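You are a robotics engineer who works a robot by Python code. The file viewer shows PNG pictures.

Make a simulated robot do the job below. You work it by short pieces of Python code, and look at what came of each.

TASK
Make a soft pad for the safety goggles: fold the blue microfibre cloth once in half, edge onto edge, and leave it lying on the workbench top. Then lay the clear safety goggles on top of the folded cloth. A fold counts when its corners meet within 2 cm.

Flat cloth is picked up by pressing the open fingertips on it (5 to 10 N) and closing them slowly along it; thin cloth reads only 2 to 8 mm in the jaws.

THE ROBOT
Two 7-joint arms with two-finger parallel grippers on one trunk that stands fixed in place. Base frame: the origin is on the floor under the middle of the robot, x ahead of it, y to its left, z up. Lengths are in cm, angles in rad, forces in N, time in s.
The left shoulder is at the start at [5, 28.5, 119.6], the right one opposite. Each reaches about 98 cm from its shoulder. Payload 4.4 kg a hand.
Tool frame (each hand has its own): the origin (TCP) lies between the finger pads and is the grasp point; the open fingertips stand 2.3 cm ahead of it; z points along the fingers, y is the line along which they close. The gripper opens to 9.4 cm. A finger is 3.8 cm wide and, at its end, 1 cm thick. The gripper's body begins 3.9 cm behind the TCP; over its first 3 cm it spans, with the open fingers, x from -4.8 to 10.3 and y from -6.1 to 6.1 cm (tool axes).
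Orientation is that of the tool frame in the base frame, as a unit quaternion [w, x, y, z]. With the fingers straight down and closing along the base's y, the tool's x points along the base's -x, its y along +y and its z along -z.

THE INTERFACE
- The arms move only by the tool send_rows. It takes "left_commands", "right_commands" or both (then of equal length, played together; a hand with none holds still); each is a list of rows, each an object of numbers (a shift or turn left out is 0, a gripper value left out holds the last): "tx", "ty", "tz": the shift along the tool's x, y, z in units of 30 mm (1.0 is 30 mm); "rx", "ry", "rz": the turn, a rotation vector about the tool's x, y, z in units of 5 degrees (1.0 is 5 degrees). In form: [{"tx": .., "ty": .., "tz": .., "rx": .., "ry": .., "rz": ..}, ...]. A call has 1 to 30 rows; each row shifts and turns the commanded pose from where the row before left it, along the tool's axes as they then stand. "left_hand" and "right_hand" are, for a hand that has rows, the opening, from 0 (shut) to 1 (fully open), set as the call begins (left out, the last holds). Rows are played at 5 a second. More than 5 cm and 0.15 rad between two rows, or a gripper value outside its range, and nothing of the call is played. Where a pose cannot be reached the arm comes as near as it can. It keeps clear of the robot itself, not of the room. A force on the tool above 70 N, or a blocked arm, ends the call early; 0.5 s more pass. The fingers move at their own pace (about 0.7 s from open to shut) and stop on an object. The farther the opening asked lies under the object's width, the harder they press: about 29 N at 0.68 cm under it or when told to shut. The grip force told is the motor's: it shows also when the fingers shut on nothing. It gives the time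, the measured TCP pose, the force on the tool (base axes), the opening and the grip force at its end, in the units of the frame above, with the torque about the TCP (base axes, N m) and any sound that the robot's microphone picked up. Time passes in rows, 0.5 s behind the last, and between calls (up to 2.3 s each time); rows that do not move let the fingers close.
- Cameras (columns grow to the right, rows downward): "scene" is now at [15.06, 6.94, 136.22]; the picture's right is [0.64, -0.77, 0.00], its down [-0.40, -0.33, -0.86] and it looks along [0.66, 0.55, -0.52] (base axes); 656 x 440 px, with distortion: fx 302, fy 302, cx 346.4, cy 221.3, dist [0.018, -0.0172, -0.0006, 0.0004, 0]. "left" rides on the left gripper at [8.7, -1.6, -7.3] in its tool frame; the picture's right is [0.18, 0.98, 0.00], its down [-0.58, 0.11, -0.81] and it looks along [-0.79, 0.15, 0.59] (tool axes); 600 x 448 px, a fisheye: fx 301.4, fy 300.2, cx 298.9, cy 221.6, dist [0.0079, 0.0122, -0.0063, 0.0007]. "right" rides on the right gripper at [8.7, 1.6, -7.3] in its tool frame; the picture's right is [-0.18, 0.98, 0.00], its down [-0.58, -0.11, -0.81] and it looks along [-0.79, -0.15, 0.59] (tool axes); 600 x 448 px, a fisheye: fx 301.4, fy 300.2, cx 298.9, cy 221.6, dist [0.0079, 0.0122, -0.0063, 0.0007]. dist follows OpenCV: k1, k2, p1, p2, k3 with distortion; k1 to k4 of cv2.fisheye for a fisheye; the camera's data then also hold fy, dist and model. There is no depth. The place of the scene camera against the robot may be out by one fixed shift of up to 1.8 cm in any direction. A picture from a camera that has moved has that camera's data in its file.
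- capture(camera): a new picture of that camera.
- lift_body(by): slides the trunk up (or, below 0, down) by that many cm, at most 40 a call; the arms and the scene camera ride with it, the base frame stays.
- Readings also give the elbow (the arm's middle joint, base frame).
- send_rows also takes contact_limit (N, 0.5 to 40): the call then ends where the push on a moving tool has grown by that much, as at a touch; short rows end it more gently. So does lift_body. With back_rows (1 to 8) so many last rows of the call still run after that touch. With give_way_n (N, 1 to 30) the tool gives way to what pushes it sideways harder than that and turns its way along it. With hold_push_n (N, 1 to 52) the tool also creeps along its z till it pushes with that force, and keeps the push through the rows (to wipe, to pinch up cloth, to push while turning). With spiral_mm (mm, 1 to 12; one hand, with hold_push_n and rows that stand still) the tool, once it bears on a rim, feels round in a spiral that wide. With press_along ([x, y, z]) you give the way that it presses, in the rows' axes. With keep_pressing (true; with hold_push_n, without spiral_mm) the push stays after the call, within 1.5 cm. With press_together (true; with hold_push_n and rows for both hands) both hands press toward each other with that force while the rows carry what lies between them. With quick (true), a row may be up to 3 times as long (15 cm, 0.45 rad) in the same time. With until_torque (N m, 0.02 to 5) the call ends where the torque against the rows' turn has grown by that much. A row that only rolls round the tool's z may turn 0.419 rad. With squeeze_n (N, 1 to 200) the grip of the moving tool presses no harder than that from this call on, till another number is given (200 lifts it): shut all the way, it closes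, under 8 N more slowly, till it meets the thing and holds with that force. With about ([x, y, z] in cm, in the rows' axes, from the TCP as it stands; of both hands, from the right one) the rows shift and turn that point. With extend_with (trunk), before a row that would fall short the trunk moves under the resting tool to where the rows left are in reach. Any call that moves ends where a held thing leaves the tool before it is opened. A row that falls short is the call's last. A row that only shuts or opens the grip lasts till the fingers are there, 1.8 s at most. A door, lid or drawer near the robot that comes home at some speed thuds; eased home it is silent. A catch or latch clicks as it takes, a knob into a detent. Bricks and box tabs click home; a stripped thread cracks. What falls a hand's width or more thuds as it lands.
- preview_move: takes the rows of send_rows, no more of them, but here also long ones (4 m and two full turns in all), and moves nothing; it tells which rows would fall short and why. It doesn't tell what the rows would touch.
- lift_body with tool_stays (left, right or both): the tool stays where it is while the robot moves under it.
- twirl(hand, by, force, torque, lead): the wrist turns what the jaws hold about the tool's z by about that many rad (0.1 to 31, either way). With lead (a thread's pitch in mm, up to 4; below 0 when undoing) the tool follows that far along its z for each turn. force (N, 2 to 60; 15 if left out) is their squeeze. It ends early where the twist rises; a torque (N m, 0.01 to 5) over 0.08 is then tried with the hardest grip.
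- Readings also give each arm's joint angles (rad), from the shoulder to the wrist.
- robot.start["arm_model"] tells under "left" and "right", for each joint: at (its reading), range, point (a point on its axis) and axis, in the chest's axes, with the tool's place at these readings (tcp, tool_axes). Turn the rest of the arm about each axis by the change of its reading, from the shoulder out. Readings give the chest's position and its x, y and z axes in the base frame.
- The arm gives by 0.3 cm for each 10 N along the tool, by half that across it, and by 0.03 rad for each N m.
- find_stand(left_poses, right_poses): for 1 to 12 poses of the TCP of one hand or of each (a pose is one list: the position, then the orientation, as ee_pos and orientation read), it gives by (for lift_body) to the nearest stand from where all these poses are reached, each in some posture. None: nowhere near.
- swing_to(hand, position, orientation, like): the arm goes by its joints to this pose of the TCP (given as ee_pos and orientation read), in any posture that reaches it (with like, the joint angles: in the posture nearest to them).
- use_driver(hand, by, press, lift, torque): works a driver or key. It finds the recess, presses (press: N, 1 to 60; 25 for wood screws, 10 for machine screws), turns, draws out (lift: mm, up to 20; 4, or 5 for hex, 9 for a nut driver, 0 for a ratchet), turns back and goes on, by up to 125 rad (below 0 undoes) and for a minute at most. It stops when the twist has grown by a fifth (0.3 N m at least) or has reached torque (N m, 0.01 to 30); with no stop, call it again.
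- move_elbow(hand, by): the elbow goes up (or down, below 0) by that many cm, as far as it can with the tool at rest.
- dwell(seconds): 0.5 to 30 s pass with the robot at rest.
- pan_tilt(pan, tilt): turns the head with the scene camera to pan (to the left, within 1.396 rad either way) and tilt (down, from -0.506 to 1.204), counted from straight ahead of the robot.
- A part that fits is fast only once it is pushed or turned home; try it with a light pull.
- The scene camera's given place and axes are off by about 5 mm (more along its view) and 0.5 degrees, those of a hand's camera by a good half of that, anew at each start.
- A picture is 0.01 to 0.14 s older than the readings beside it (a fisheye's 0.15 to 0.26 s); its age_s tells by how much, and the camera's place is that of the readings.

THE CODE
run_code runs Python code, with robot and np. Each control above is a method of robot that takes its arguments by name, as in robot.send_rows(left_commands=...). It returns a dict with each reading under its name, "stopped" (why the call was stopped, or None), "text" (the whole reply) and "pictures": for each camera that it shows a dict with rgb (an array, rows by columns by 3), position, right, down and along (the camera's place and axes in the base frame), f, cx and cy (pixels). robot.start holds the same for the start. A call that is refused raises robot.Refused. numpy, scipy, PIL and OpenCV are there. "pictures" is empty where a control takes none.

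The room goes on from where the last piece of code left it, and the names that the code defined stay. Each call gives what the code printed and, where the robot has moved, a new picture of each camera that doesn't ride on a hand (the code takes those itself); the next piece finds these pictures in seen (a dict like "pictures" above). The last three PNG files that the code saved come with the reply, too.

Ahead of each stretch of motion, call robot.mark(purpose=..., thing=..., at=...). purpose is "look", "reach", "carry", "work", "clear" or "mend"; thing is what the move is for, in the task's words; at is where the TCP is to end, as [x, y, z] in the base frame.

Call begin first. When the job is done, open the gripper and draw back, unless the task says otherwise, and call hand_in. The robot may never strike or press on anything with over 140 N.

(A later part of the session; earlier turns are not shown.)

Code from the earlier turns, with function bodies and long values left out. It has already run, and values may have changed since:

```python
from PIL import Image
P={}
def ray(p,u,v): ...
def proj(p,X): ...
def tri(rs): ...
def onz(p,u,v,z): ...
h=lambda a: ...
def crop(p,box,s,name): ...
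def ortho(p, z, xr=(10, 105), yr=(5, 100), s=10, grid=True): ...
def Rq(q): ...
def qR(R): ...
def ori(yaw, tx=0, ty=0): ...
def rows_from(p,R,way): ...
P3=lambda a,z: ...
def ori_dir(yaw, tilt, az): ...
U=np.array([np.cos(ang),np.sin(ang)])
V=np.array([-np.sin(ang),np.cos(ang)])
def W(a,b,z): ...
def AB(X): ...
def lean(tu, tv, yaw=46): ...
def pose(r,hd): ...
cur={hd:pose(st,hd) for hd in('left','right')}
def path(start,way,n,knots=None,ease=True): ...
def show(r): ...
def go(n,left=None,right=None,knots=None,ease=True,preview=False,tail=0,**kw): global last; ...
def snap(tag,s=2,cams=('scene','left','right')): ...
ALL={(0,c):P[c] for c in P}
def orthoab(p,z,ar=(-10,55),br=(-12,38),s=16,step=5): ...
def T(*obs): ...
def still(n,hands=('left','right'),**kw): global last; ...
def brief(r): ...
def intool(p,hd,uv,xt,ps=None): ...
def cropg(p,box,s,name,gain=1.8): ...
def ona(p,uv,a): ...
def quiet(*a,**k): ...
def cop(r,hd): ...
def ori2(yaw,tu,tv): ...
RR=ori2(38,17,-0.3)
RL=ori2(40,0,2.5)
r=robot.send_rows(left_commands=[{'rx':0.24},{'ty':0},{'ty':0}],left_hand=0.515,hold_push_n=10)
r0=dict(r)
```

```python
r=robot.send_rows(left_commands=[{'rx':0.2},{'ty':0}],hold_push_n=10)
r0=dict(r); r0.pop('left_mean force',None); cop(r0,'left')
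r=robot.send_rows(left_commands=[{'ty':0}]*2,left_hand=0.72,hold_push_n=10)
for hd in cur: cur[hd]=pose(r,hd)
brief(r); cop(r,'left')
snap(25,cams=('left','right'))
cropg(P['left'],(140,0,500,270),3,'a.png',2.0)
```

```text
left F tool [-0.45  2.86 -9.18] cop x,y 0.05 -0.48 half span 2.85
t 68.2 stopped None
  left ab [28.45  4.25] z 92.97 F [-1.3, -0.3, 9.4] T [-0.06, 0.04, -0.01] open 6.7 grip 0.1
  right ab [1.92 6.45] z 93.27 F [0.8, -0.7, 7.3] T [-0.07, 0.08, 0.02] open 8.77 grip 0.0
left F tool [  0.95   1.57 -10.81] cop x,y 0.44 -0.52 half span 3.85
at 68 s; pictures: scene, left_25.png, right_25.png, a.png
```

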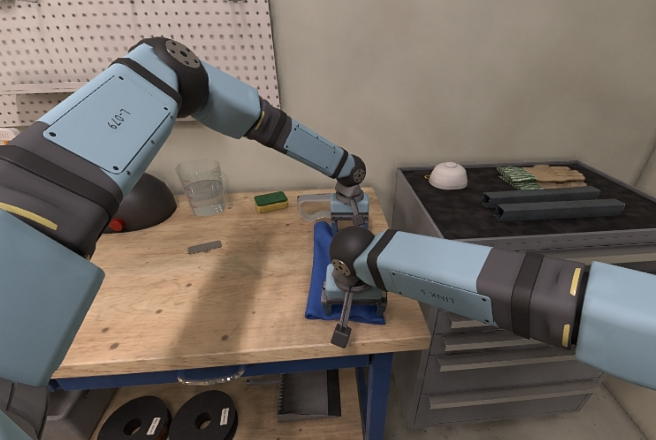

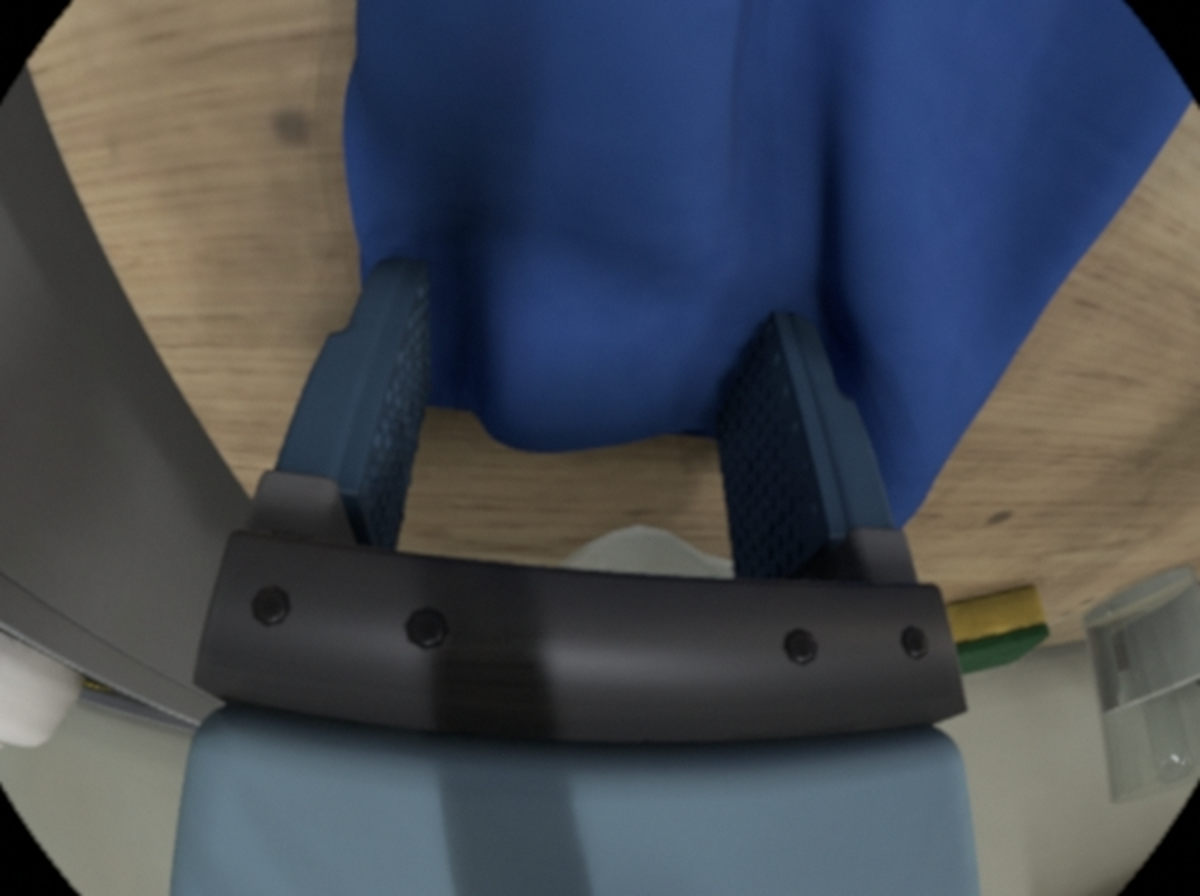

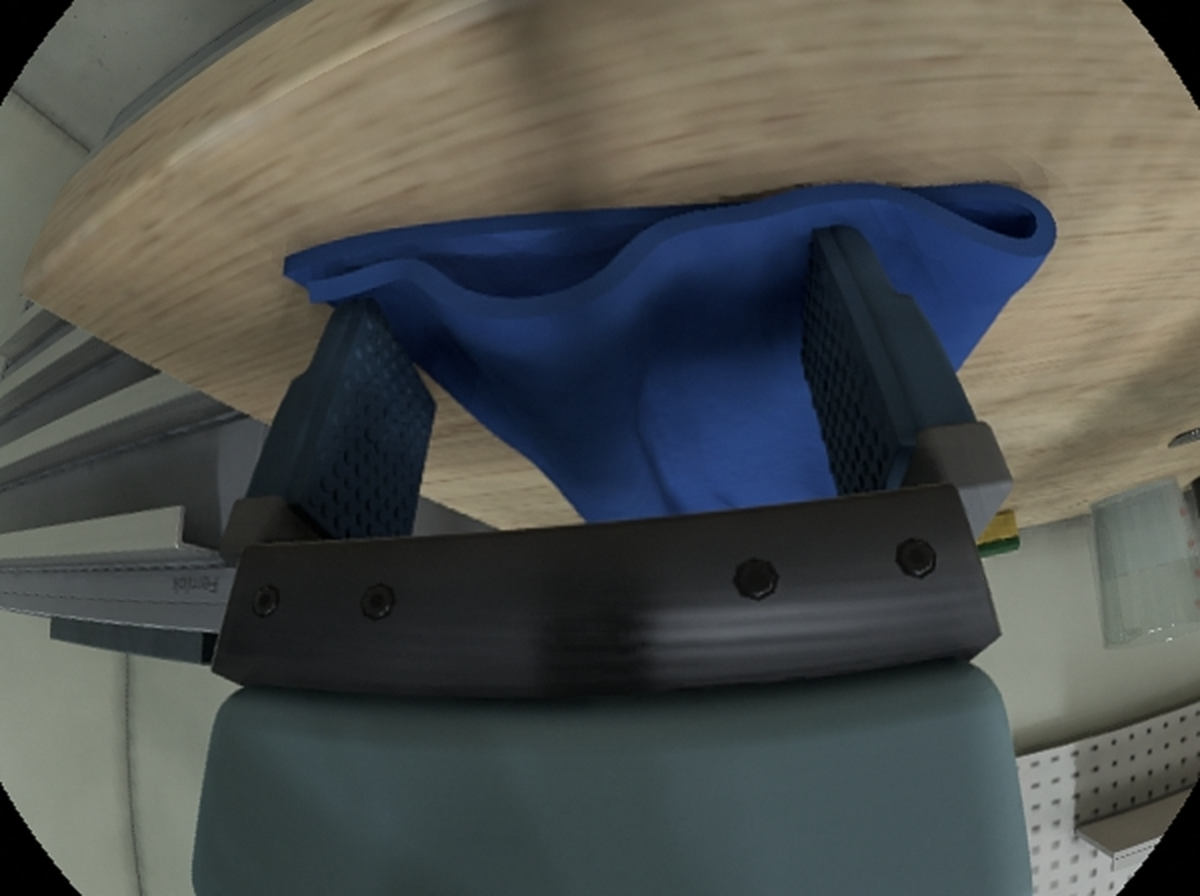

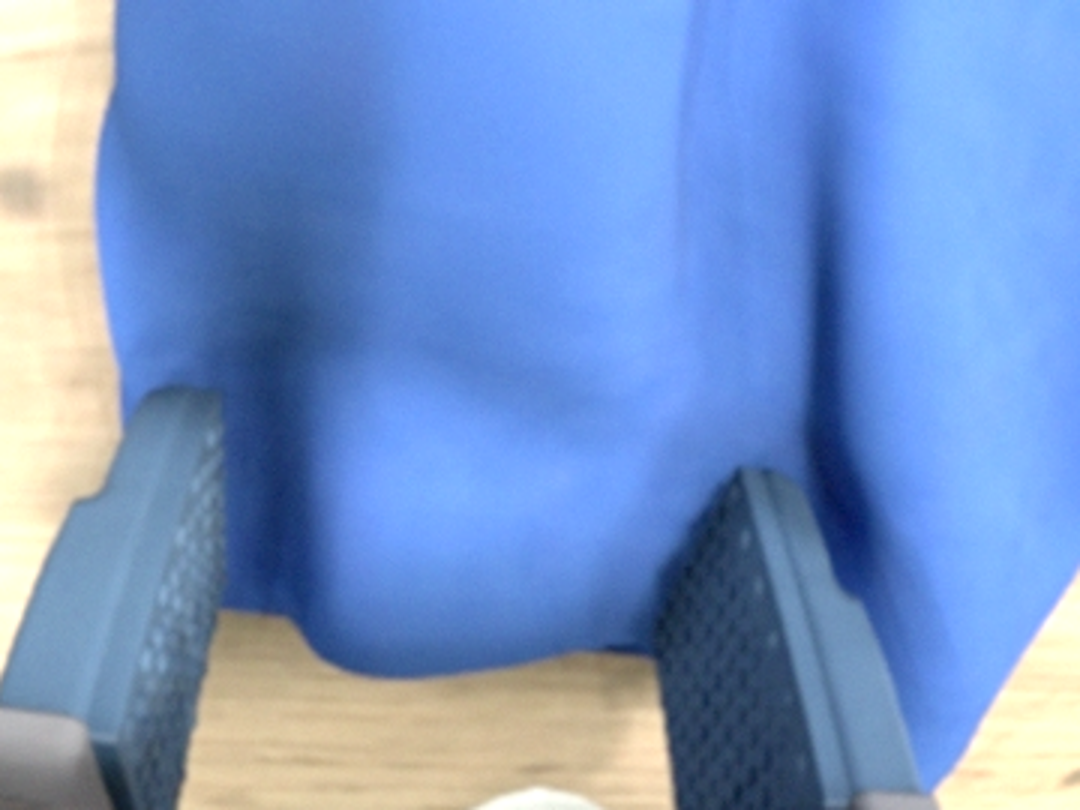

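```python
Lw=[(W(28.45,4.25,96),ori2(40,0,0)),(W(28.5,5.5,101),ori2(42,0,0)),(W(29,8,106),ori2(46,0,0))]
Rw=[(W(1.7,6.3,96.3),RR),(W(0.5,2,104),ori2(41,15,4)),(W(-2,-12,113),ori2(46,12,10))]
kn=[0,4,10,20]
go(12,left=Lw,right=Rw,knots=kn,preview=True)
robot.mark(purpose='clear',thing='blue microfibre cloth',at=list(Lw[-1][0]))
r=quiet(12,left=Lw,right=Rw,knots=kn)
snap(26)
cropg(P['scene'],(280,180,410,340),7,'b.png',1.6)
```

```text
left max step 1.95 0.016
right max step 3.58 0.049
every row is in reach
t 71.7 stopped None
  left ab [29.18  7.89] z 105.35 F [0.8, -0.1, -0.3] T [-0.03, 0.01, 0.0] open 6.81 grip 0.0
  right ab [ -1.9  -12.08] z 112.6 F [-0.1, -0.3, 0.2] T [-0.02, 0.01, 0.0] open 8.82 grip 0.0
at 72 s; pictures: scene, left_26.png, right_26.png, b.png
```

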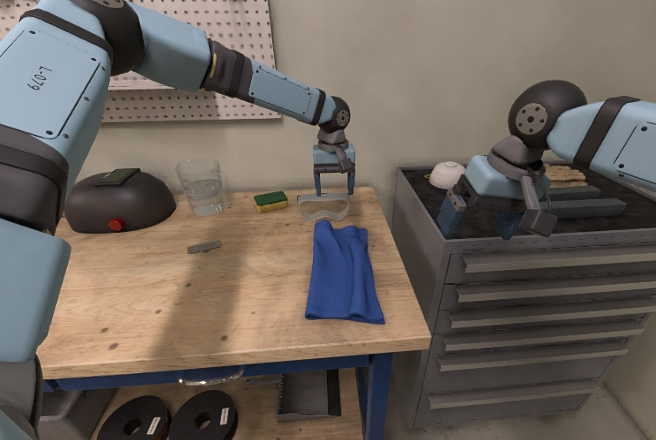

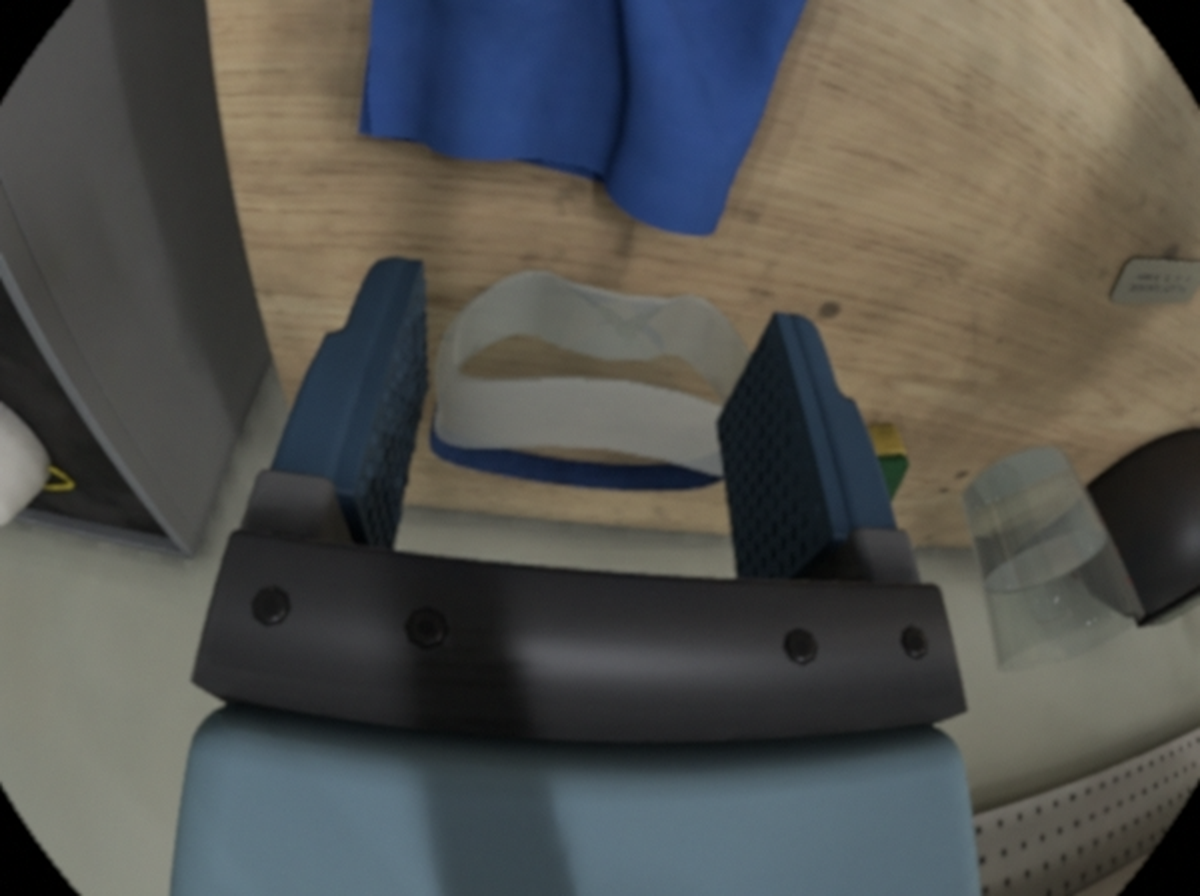

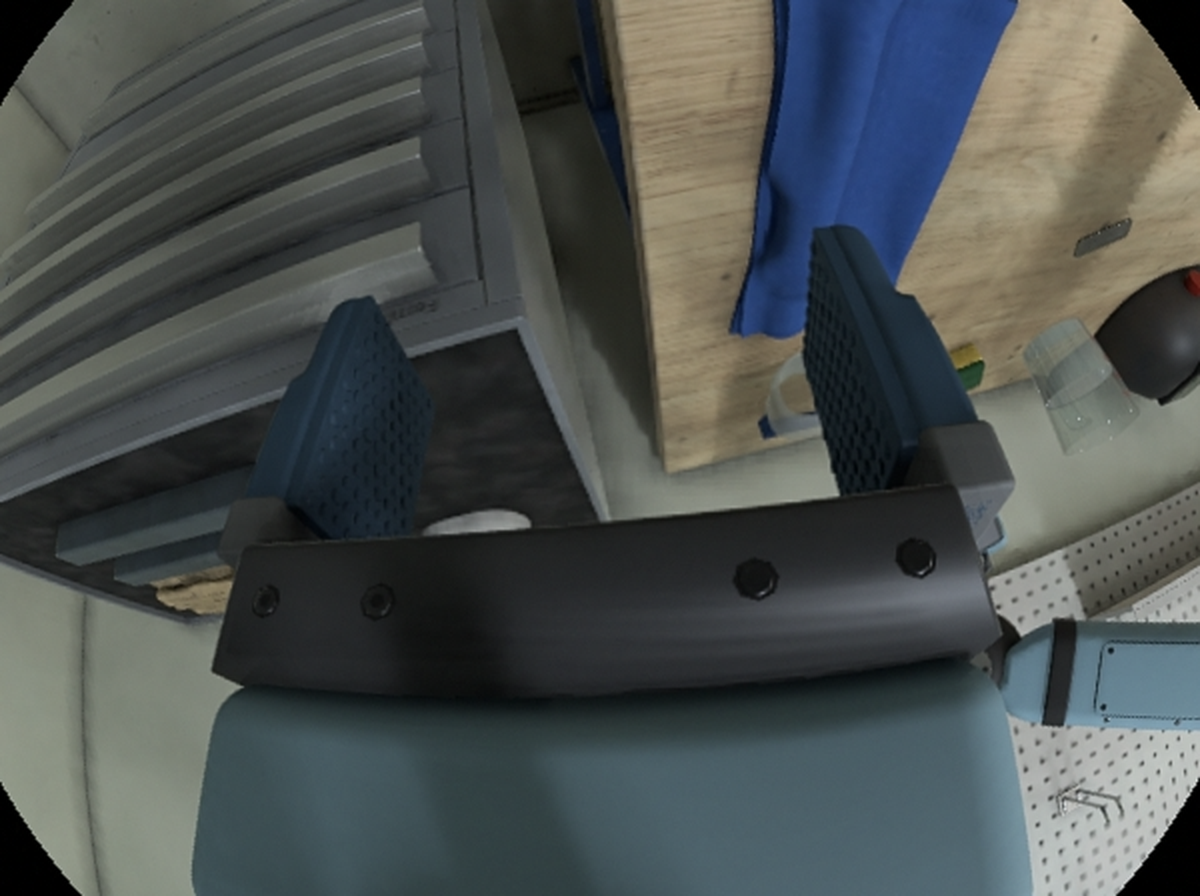

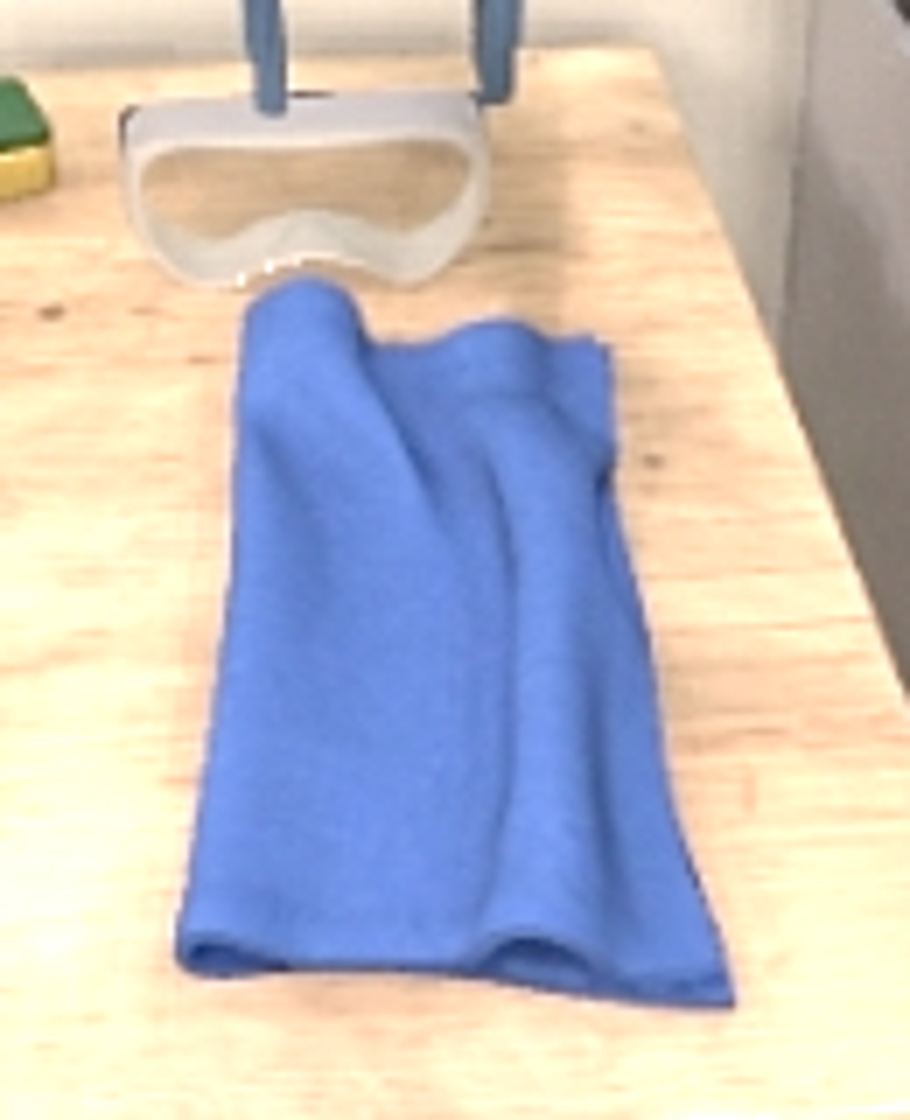

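```python
def Tn(*obs):
    rs=[]
    for t,c,uv in obs:
        o,d=ray(ALL[(t,c)],*uv)
        if c=='scene': o=o+SOFF
        rs.append((o,d))
    X,e=tri(rs); return np.r_[AB(X),X[2]].round(2),e
SOFF=np.r_[-0.72*V,0]
sc=lambda u,v,o=(280,180),s=7:(o[0]+(u+.5)/s-.5,o[1]+(v+.5)/s-.5)
print('loop top',Tn((26,'scene',sc(300,278)),(26,'left',h((690,234))),(24,'left',h((862,525)))))
print('far corner up',Tn((26,'scene',sc(594,333)),(26,'right',h((741,333))),(26,'left',h((370,136)))))
print('far corner low',Tn((26,'scene',sc(610,346)),(26,'right',h((730,332))),(26,'left',h((360,131)))))
cropg(P['left'],(160,0,420,260),5,'a.png',1.6)
cropg(P['right'],(340,0,520,230),5,'b.png',1.8)
ps=dict(P['scene']); ps['position']=ps['position']+SOFF
Image.fromarray(np.hstack([orthoab(p,91.1,ar=(-8,56),br=(-8,24),s=16) for p in (ps,P['left'],P['right'])])).save('c.png')
```

```text
loop top (array([31.98, 11.49, 93.97]), [0.41, 0.45, 0.35])
far corner up (array([30.66, -0.28, 91.38]), [0.29, 0.65, 0.4])
far corner low (array([30.86, -0.99, 90.7 ]), [0.2, 0.47, 0.31])
at 72 s; pictures: a.png, b.png, c.png
```

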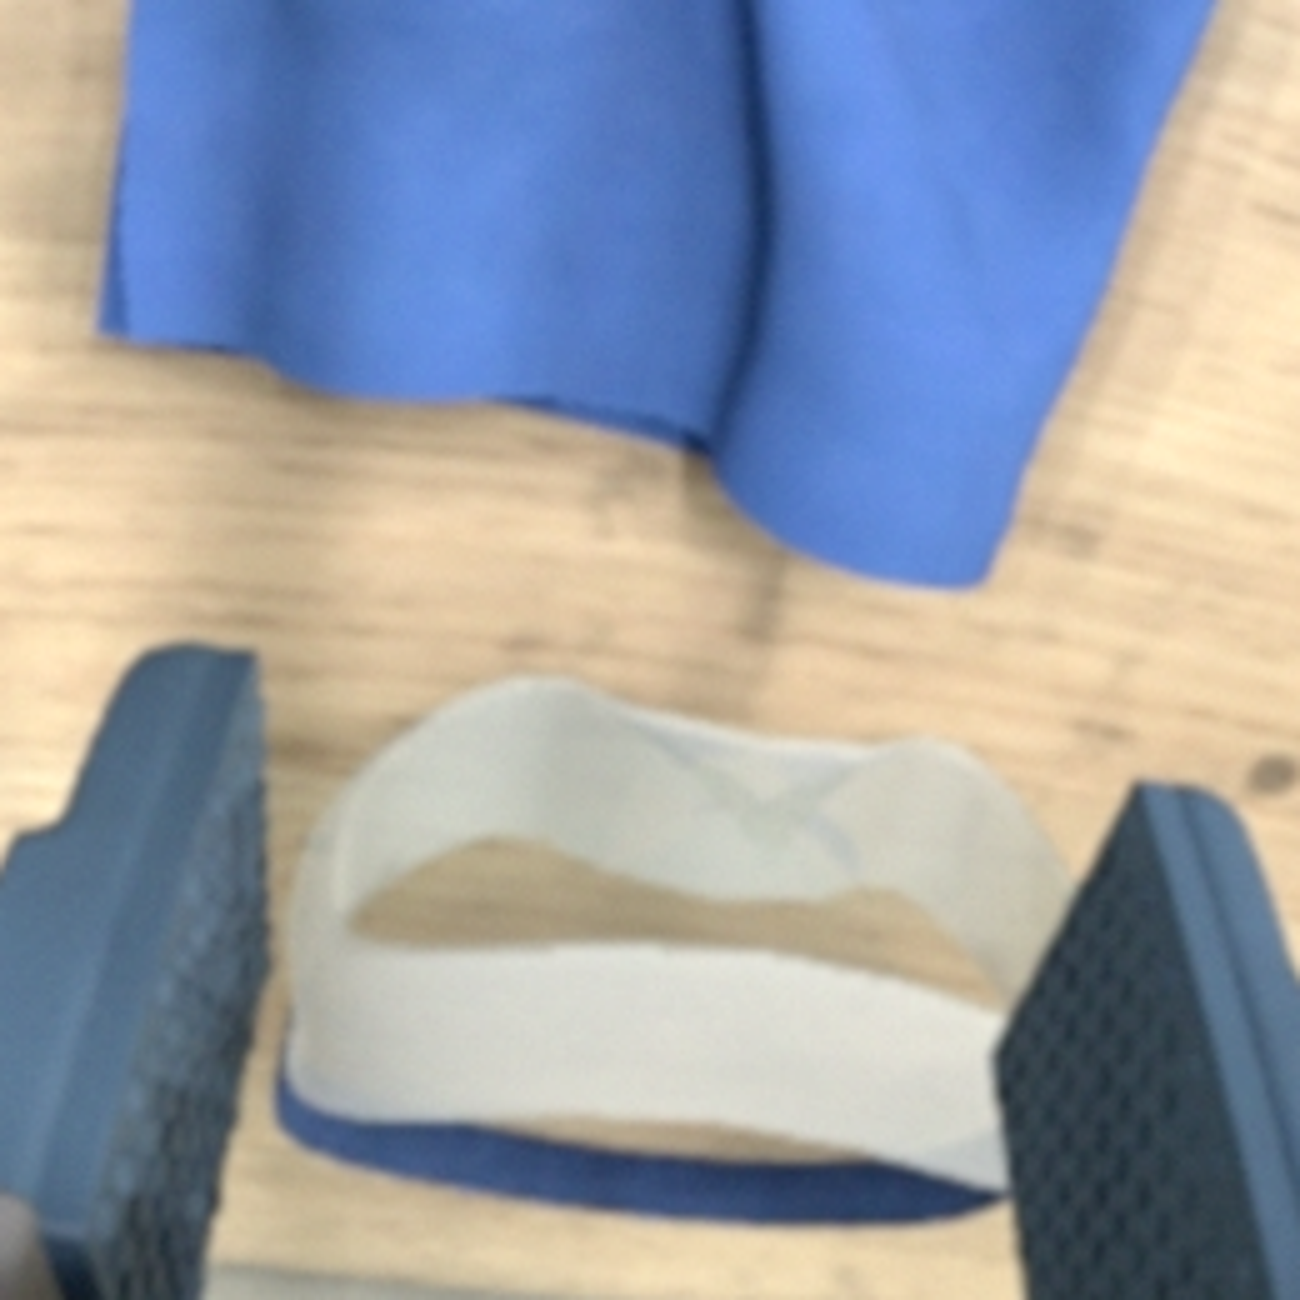

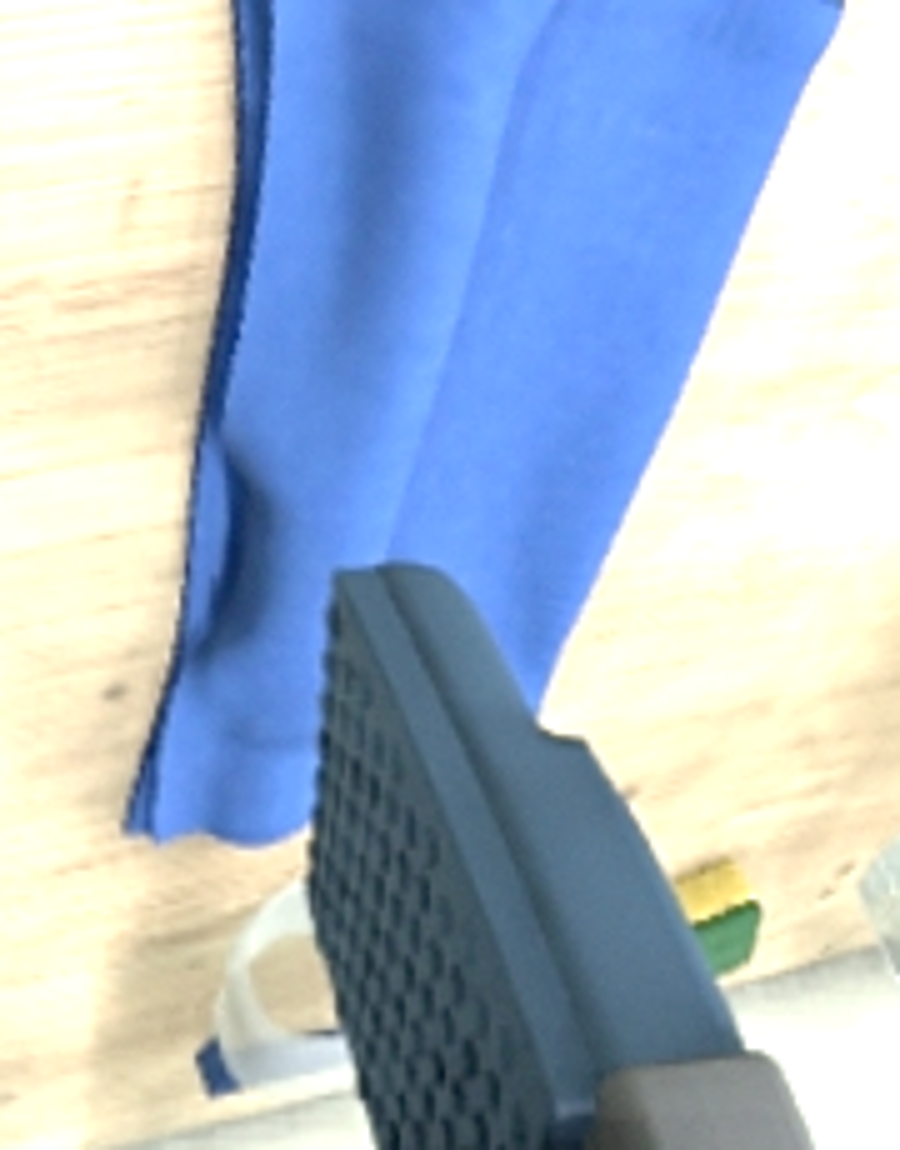

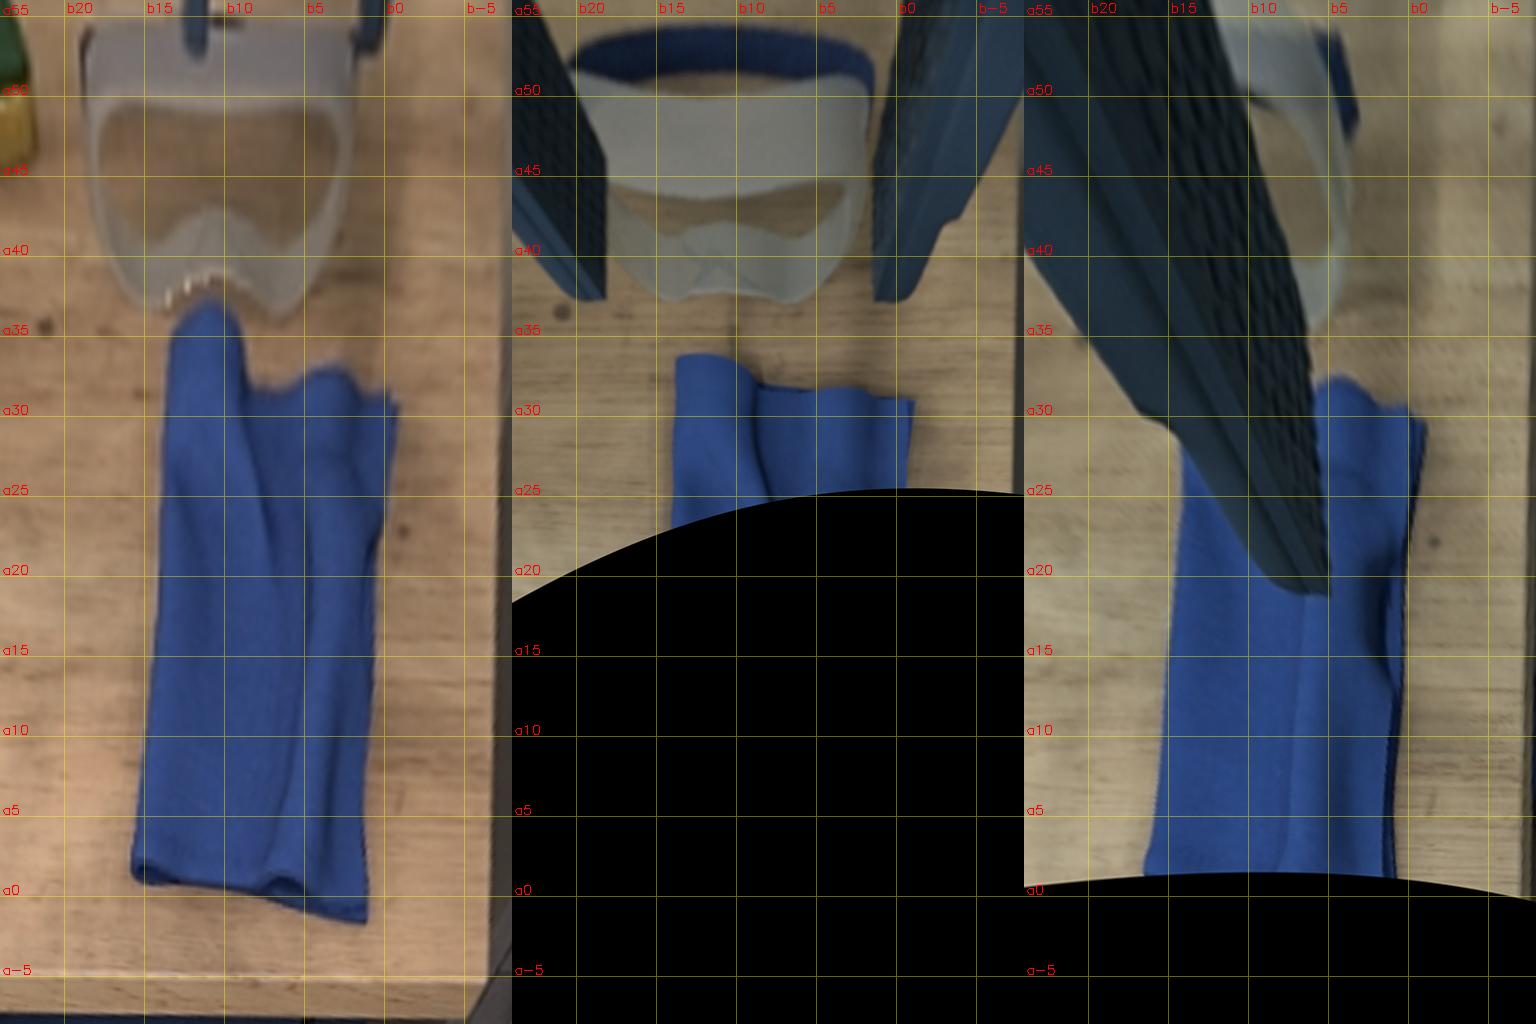

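```python
def cr(p,box,s,gain=1.5):
    a=np.clip((p['rgb'].astype(float)/255)**1.0*gain,0,1)
    im=Image.fromarray((a*255).astype(np.uint8)).crop(box); return np.array(im.resize((im.width*s,im.height*s),Image.BICUBIC))
Image.fromarray(np.vstack([cr(ALL[(4,'left')],(310,80,490,200),6),cr(ALL[(6,'left')],(100,145,280,285),6)])).save('a.png')
Image.fromarray(np.vstack([cr(ALL[(4,'right')],(350,145,460,210),10),cr(ALL[(5,'scene')],(270,180,380,230),10,1.3)])).save('b.png')
for k in [(4,'left'),(6,'left'),(4,'right'),(26,'left'),(1,'left')]: print(k,AB(ALL[k]['position']),ALL[k]['position'][2])
```

```text
(4, 'left') [20.39 -5.21] 125.2
(6, 'left') [20.26  8.85] 109.0
(4, 'right') [-7.18 -1.95] 123.65
(26, 'left') [20.45  6.28] 112.9
(1, 'left') [20.11  2.56] 108.59
at 72 s; pictures: a.png, b.png
```

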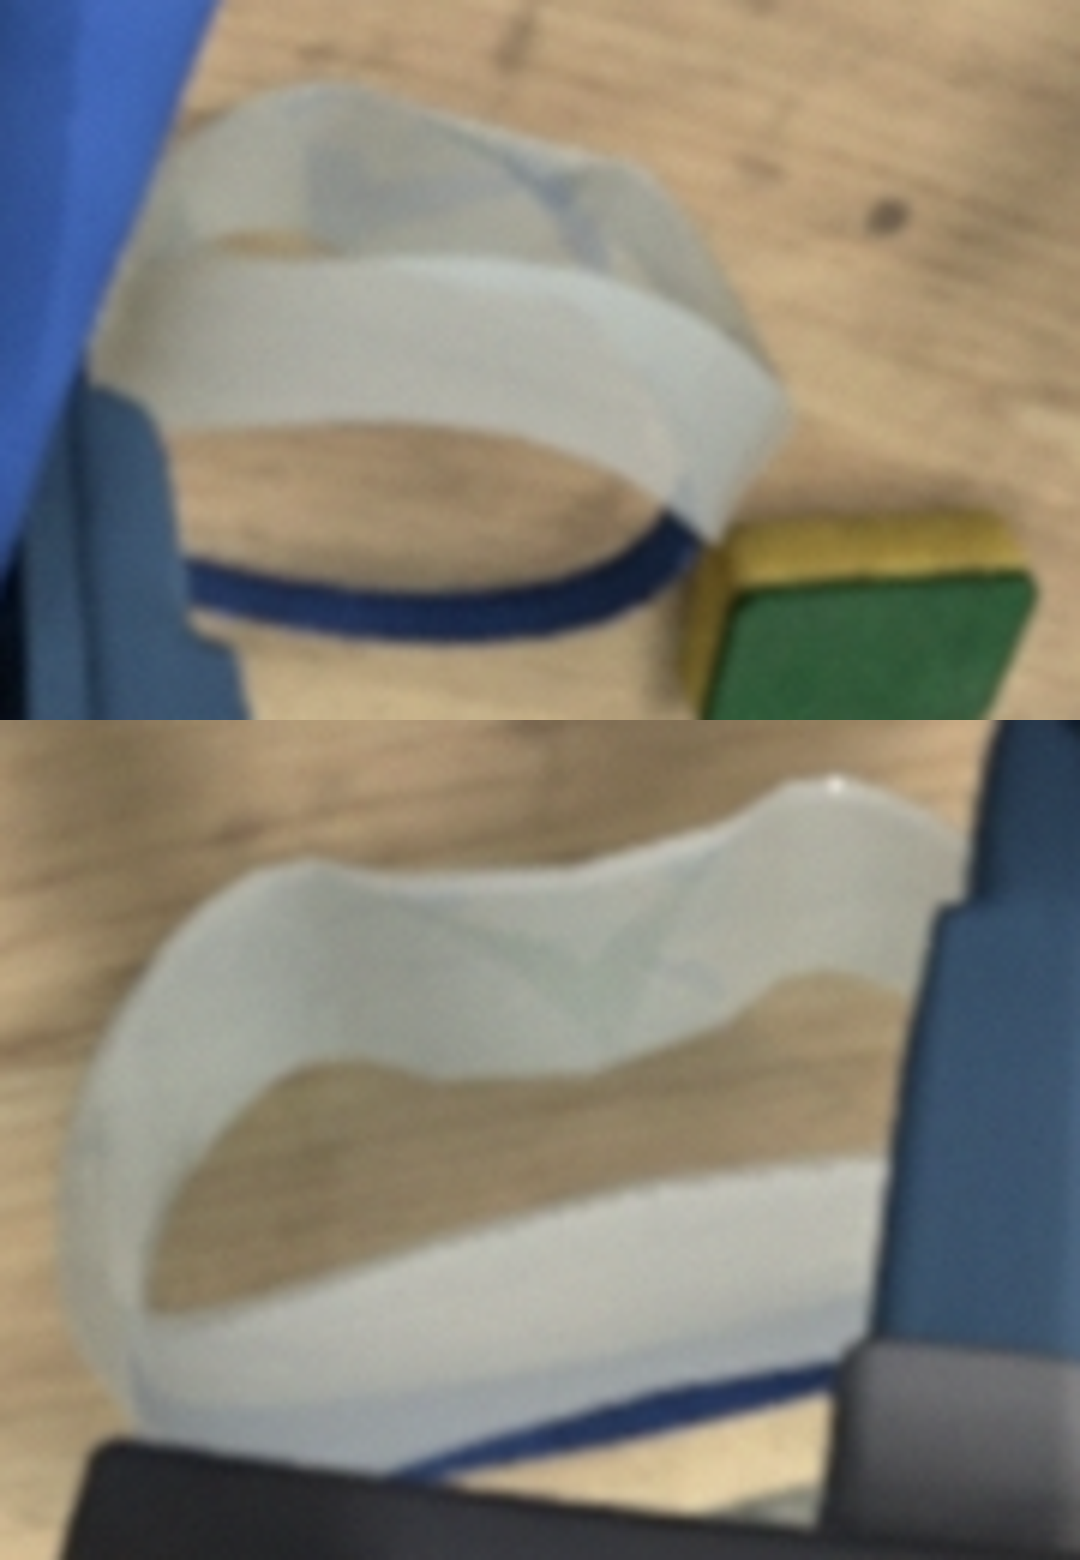

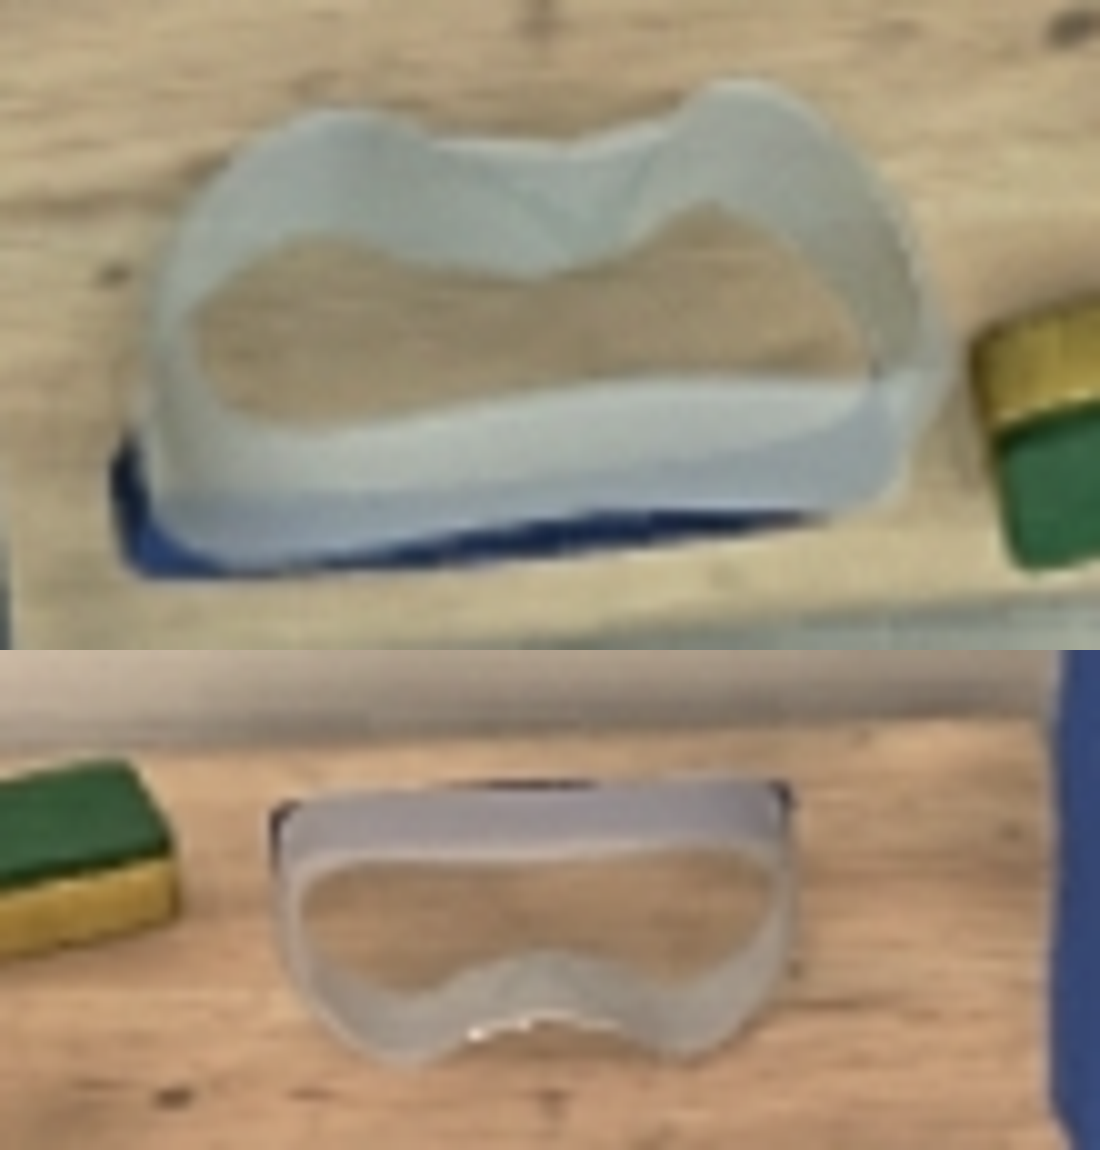

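```python
def az(*obs):
    A=[];b=[];info=[]
    for t,c,uv in obs:
        o,d=ray(ALL[(t,c)],*uv)
        if c=='scene': o=o+SOFF
        o2=np.array([AB(o)[0],o[2]]); d2=np.array([d[:2]@U,d[2]]); n=np.array([-d2[1],d2[0]]); n/=np.linalg.norm(n)
        A.append(n);b.append(n@o2);info.append((o,d,o2,d2))
    A=np.array(A);b=np.array(b);x=np.linalg.lstsq(A,b,rcond=None)[0]
    bs=[AB(o+d*((x-o2)@d2/(d2@d2)))[1] for o,d,o2,d2 in info]
    return x,(A@x-b).round(2),np.round(bs,1)
c4=lambda u,v:(310+(u+.5)/6-.5,80+(v+.5)/6-.5)
c6=lambda u,v:(100+(u+.5)/6-.5,145+(v-720+.5)/6-.5)
c26=lambda u,v:(160+(u+.5)/5-.5,(v+.5)/5-.5)
r4=lambda u,v:(350+(u+.5)/10-.5,145+(v+.5)/10-.5)
s5=lambda u,v:(270+(u+.5)/10-.5,180+(v-650+.5)/10-.5)
print('top front',az((4,'left',c4(480,255)),(6,'left',c6(620,1186)),(26,'left',c26(720,947)),(4,'right',r4(570,380)),(5,'scene',s5(535,860))))
print('top back',az((4,'left',c4(440,425)),(6,'left',c6(640,1402)),(26,'left',c26(700,1122)),(4,'right',r4(560,520)),(5,'scene',s5(535,790))))
print('strap top',az((4,'left',c4(400,643)),(6,'left',c6(640,1435)),(26,'left',c26(690,1220)),(4,'right',r4(560,556)),(5,'scene',s5(535,782))))
print('strap bottom',az((4,'left',c4(400,593)),(26,'left',c26(690,1162)),(4,'right',r4(560,468)),(5,'scene',s5(535,845))))
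print('lobe R front',az((4,'left',c4(335,83)),(6,'left',c6(305,858)),(26,'left',c26(535,677)),(4,'right',r4(345,108)),(5,'scene',s5(685,1058))))
print('lobe L front',az((4,'left',c4(620,160)),(6,'left',c6(835,776)),(26,'left',c26(925,737)),(4,'right',r4(745,78)),(5,'scene',s5(410,1066))))
print('lobe R back',az((4,'left',c4(260,230)),(6,'left',c6(335,1058)),(26,'left',c26(500,838)),(4,'right',r4(320,232)),(5,'scene',s5(675,992))))
print('nose front',az((4,'left',c4(500,125)),(6,'left',c6(570,868)),(26,'left',c26(760,733)),(4,'right',r4(560,146)),(5,'scene',s5(545,1020))))
print('top back L corner',Tn((4,'left',c4(715,540)),(26,'left',c26(1010,1195)),(4,'right',r4(890,495))))
print('side L',Tn((4,'left',c4(790,410)),(4,'right',r4(948,350))))
```

```text
top front (array([37.  , 97.06]), array([ 0.04,  0.  , -0.19,  0.4 , -0.25]), array([ 8.4, 10. ,  9.8,  9.7, 10.6]))
top back (array([40.83, 97.58]), array([ 0.06, -0.11, -0.21,  0.32, -0.06]), array([ 8.9,  9.9, 10.2,  9.9, 10.5]))
strap top (array([52.22, 92.23]), array([ 0.04,  0.05, -0.26,  0.33, -0.17]), array([13.5, 10.2, 12.1, 12.5, 10.2]))
strap bottom (array([52.79, 89.74]), array([ 0.13, -0.5 ,  0.42, -0.05]), array([14.2, 12.2, 13.1, 10.3]))
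lobe R front (array([37.57, 90.14]), array([ 0.11, -0.02, -0.2 ,  0.21, -0.09]), array([6.8, 6.8, 6.5, 6.9, 6.5]))
lobe L front (array([37.59, 90.3 ]), array([ 0.07, -0.04, -0.16,  0.28, -0.15]), array([13.9, 14.4, 14. , 14.7, 14.5]))
lobe R back (array([41.9 , 89.95]), array([ 0.15, -0.07, -0.28,  0.28, -0.06]), array([6.4, 6.5, 6.2, 6.7, 6.4]))
nose front (array([36.59, 92.23]), array([ 0.09, -0.07, -0.16,  0.27, -0.12]), array([ 9.9, 10.3, 10.5, 10.5, 10.6]))
top back L corner (array([43.29, 17.12, 96.45]), [0.14, 0.5, 0.4])
side L (array([40.22, 18.17, 94.77]), [0.1, 0.1])
at 72 s; pictures: none, as the robot has not moved
```

```python
RL=ori2(42,0,0)
Lw=[(W(29.2,6.9,98.5),RL),(W(29.2,7.4,96.3),RL),(W(29.4,9.0,93.45),RL)]
go(10,left=Lw,knots=[0,6,9,14],preview=True)
robot.mark(purpose='work',thing='blue microfibre cloth',at=list(Lw[-1][0]))
r=quiet(10,left=Lw,knots=[0,6,9,14])
snap(27)
cropg(P['scene'],(280,180,410,340),7,'b.png',1.6)
```

```text
left max step 1.78 0.019
every row is in reach
t 74.1 stopped None
  left ab [29.35  9.18] z 93.49 F [0.2, -0.9, -0.1] T [0.0, -0.02, -0.03] open 6.81 grip 0.1
  right ab [ -1.88 -12.06] z 112.63 F [-0.2, -0.6, -0.5] T [0.0, 0.01, 0.01] open 8.82 grip 0.0
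at 74 s; pictures: scene, left_27.png, right_27.png, b.png
```

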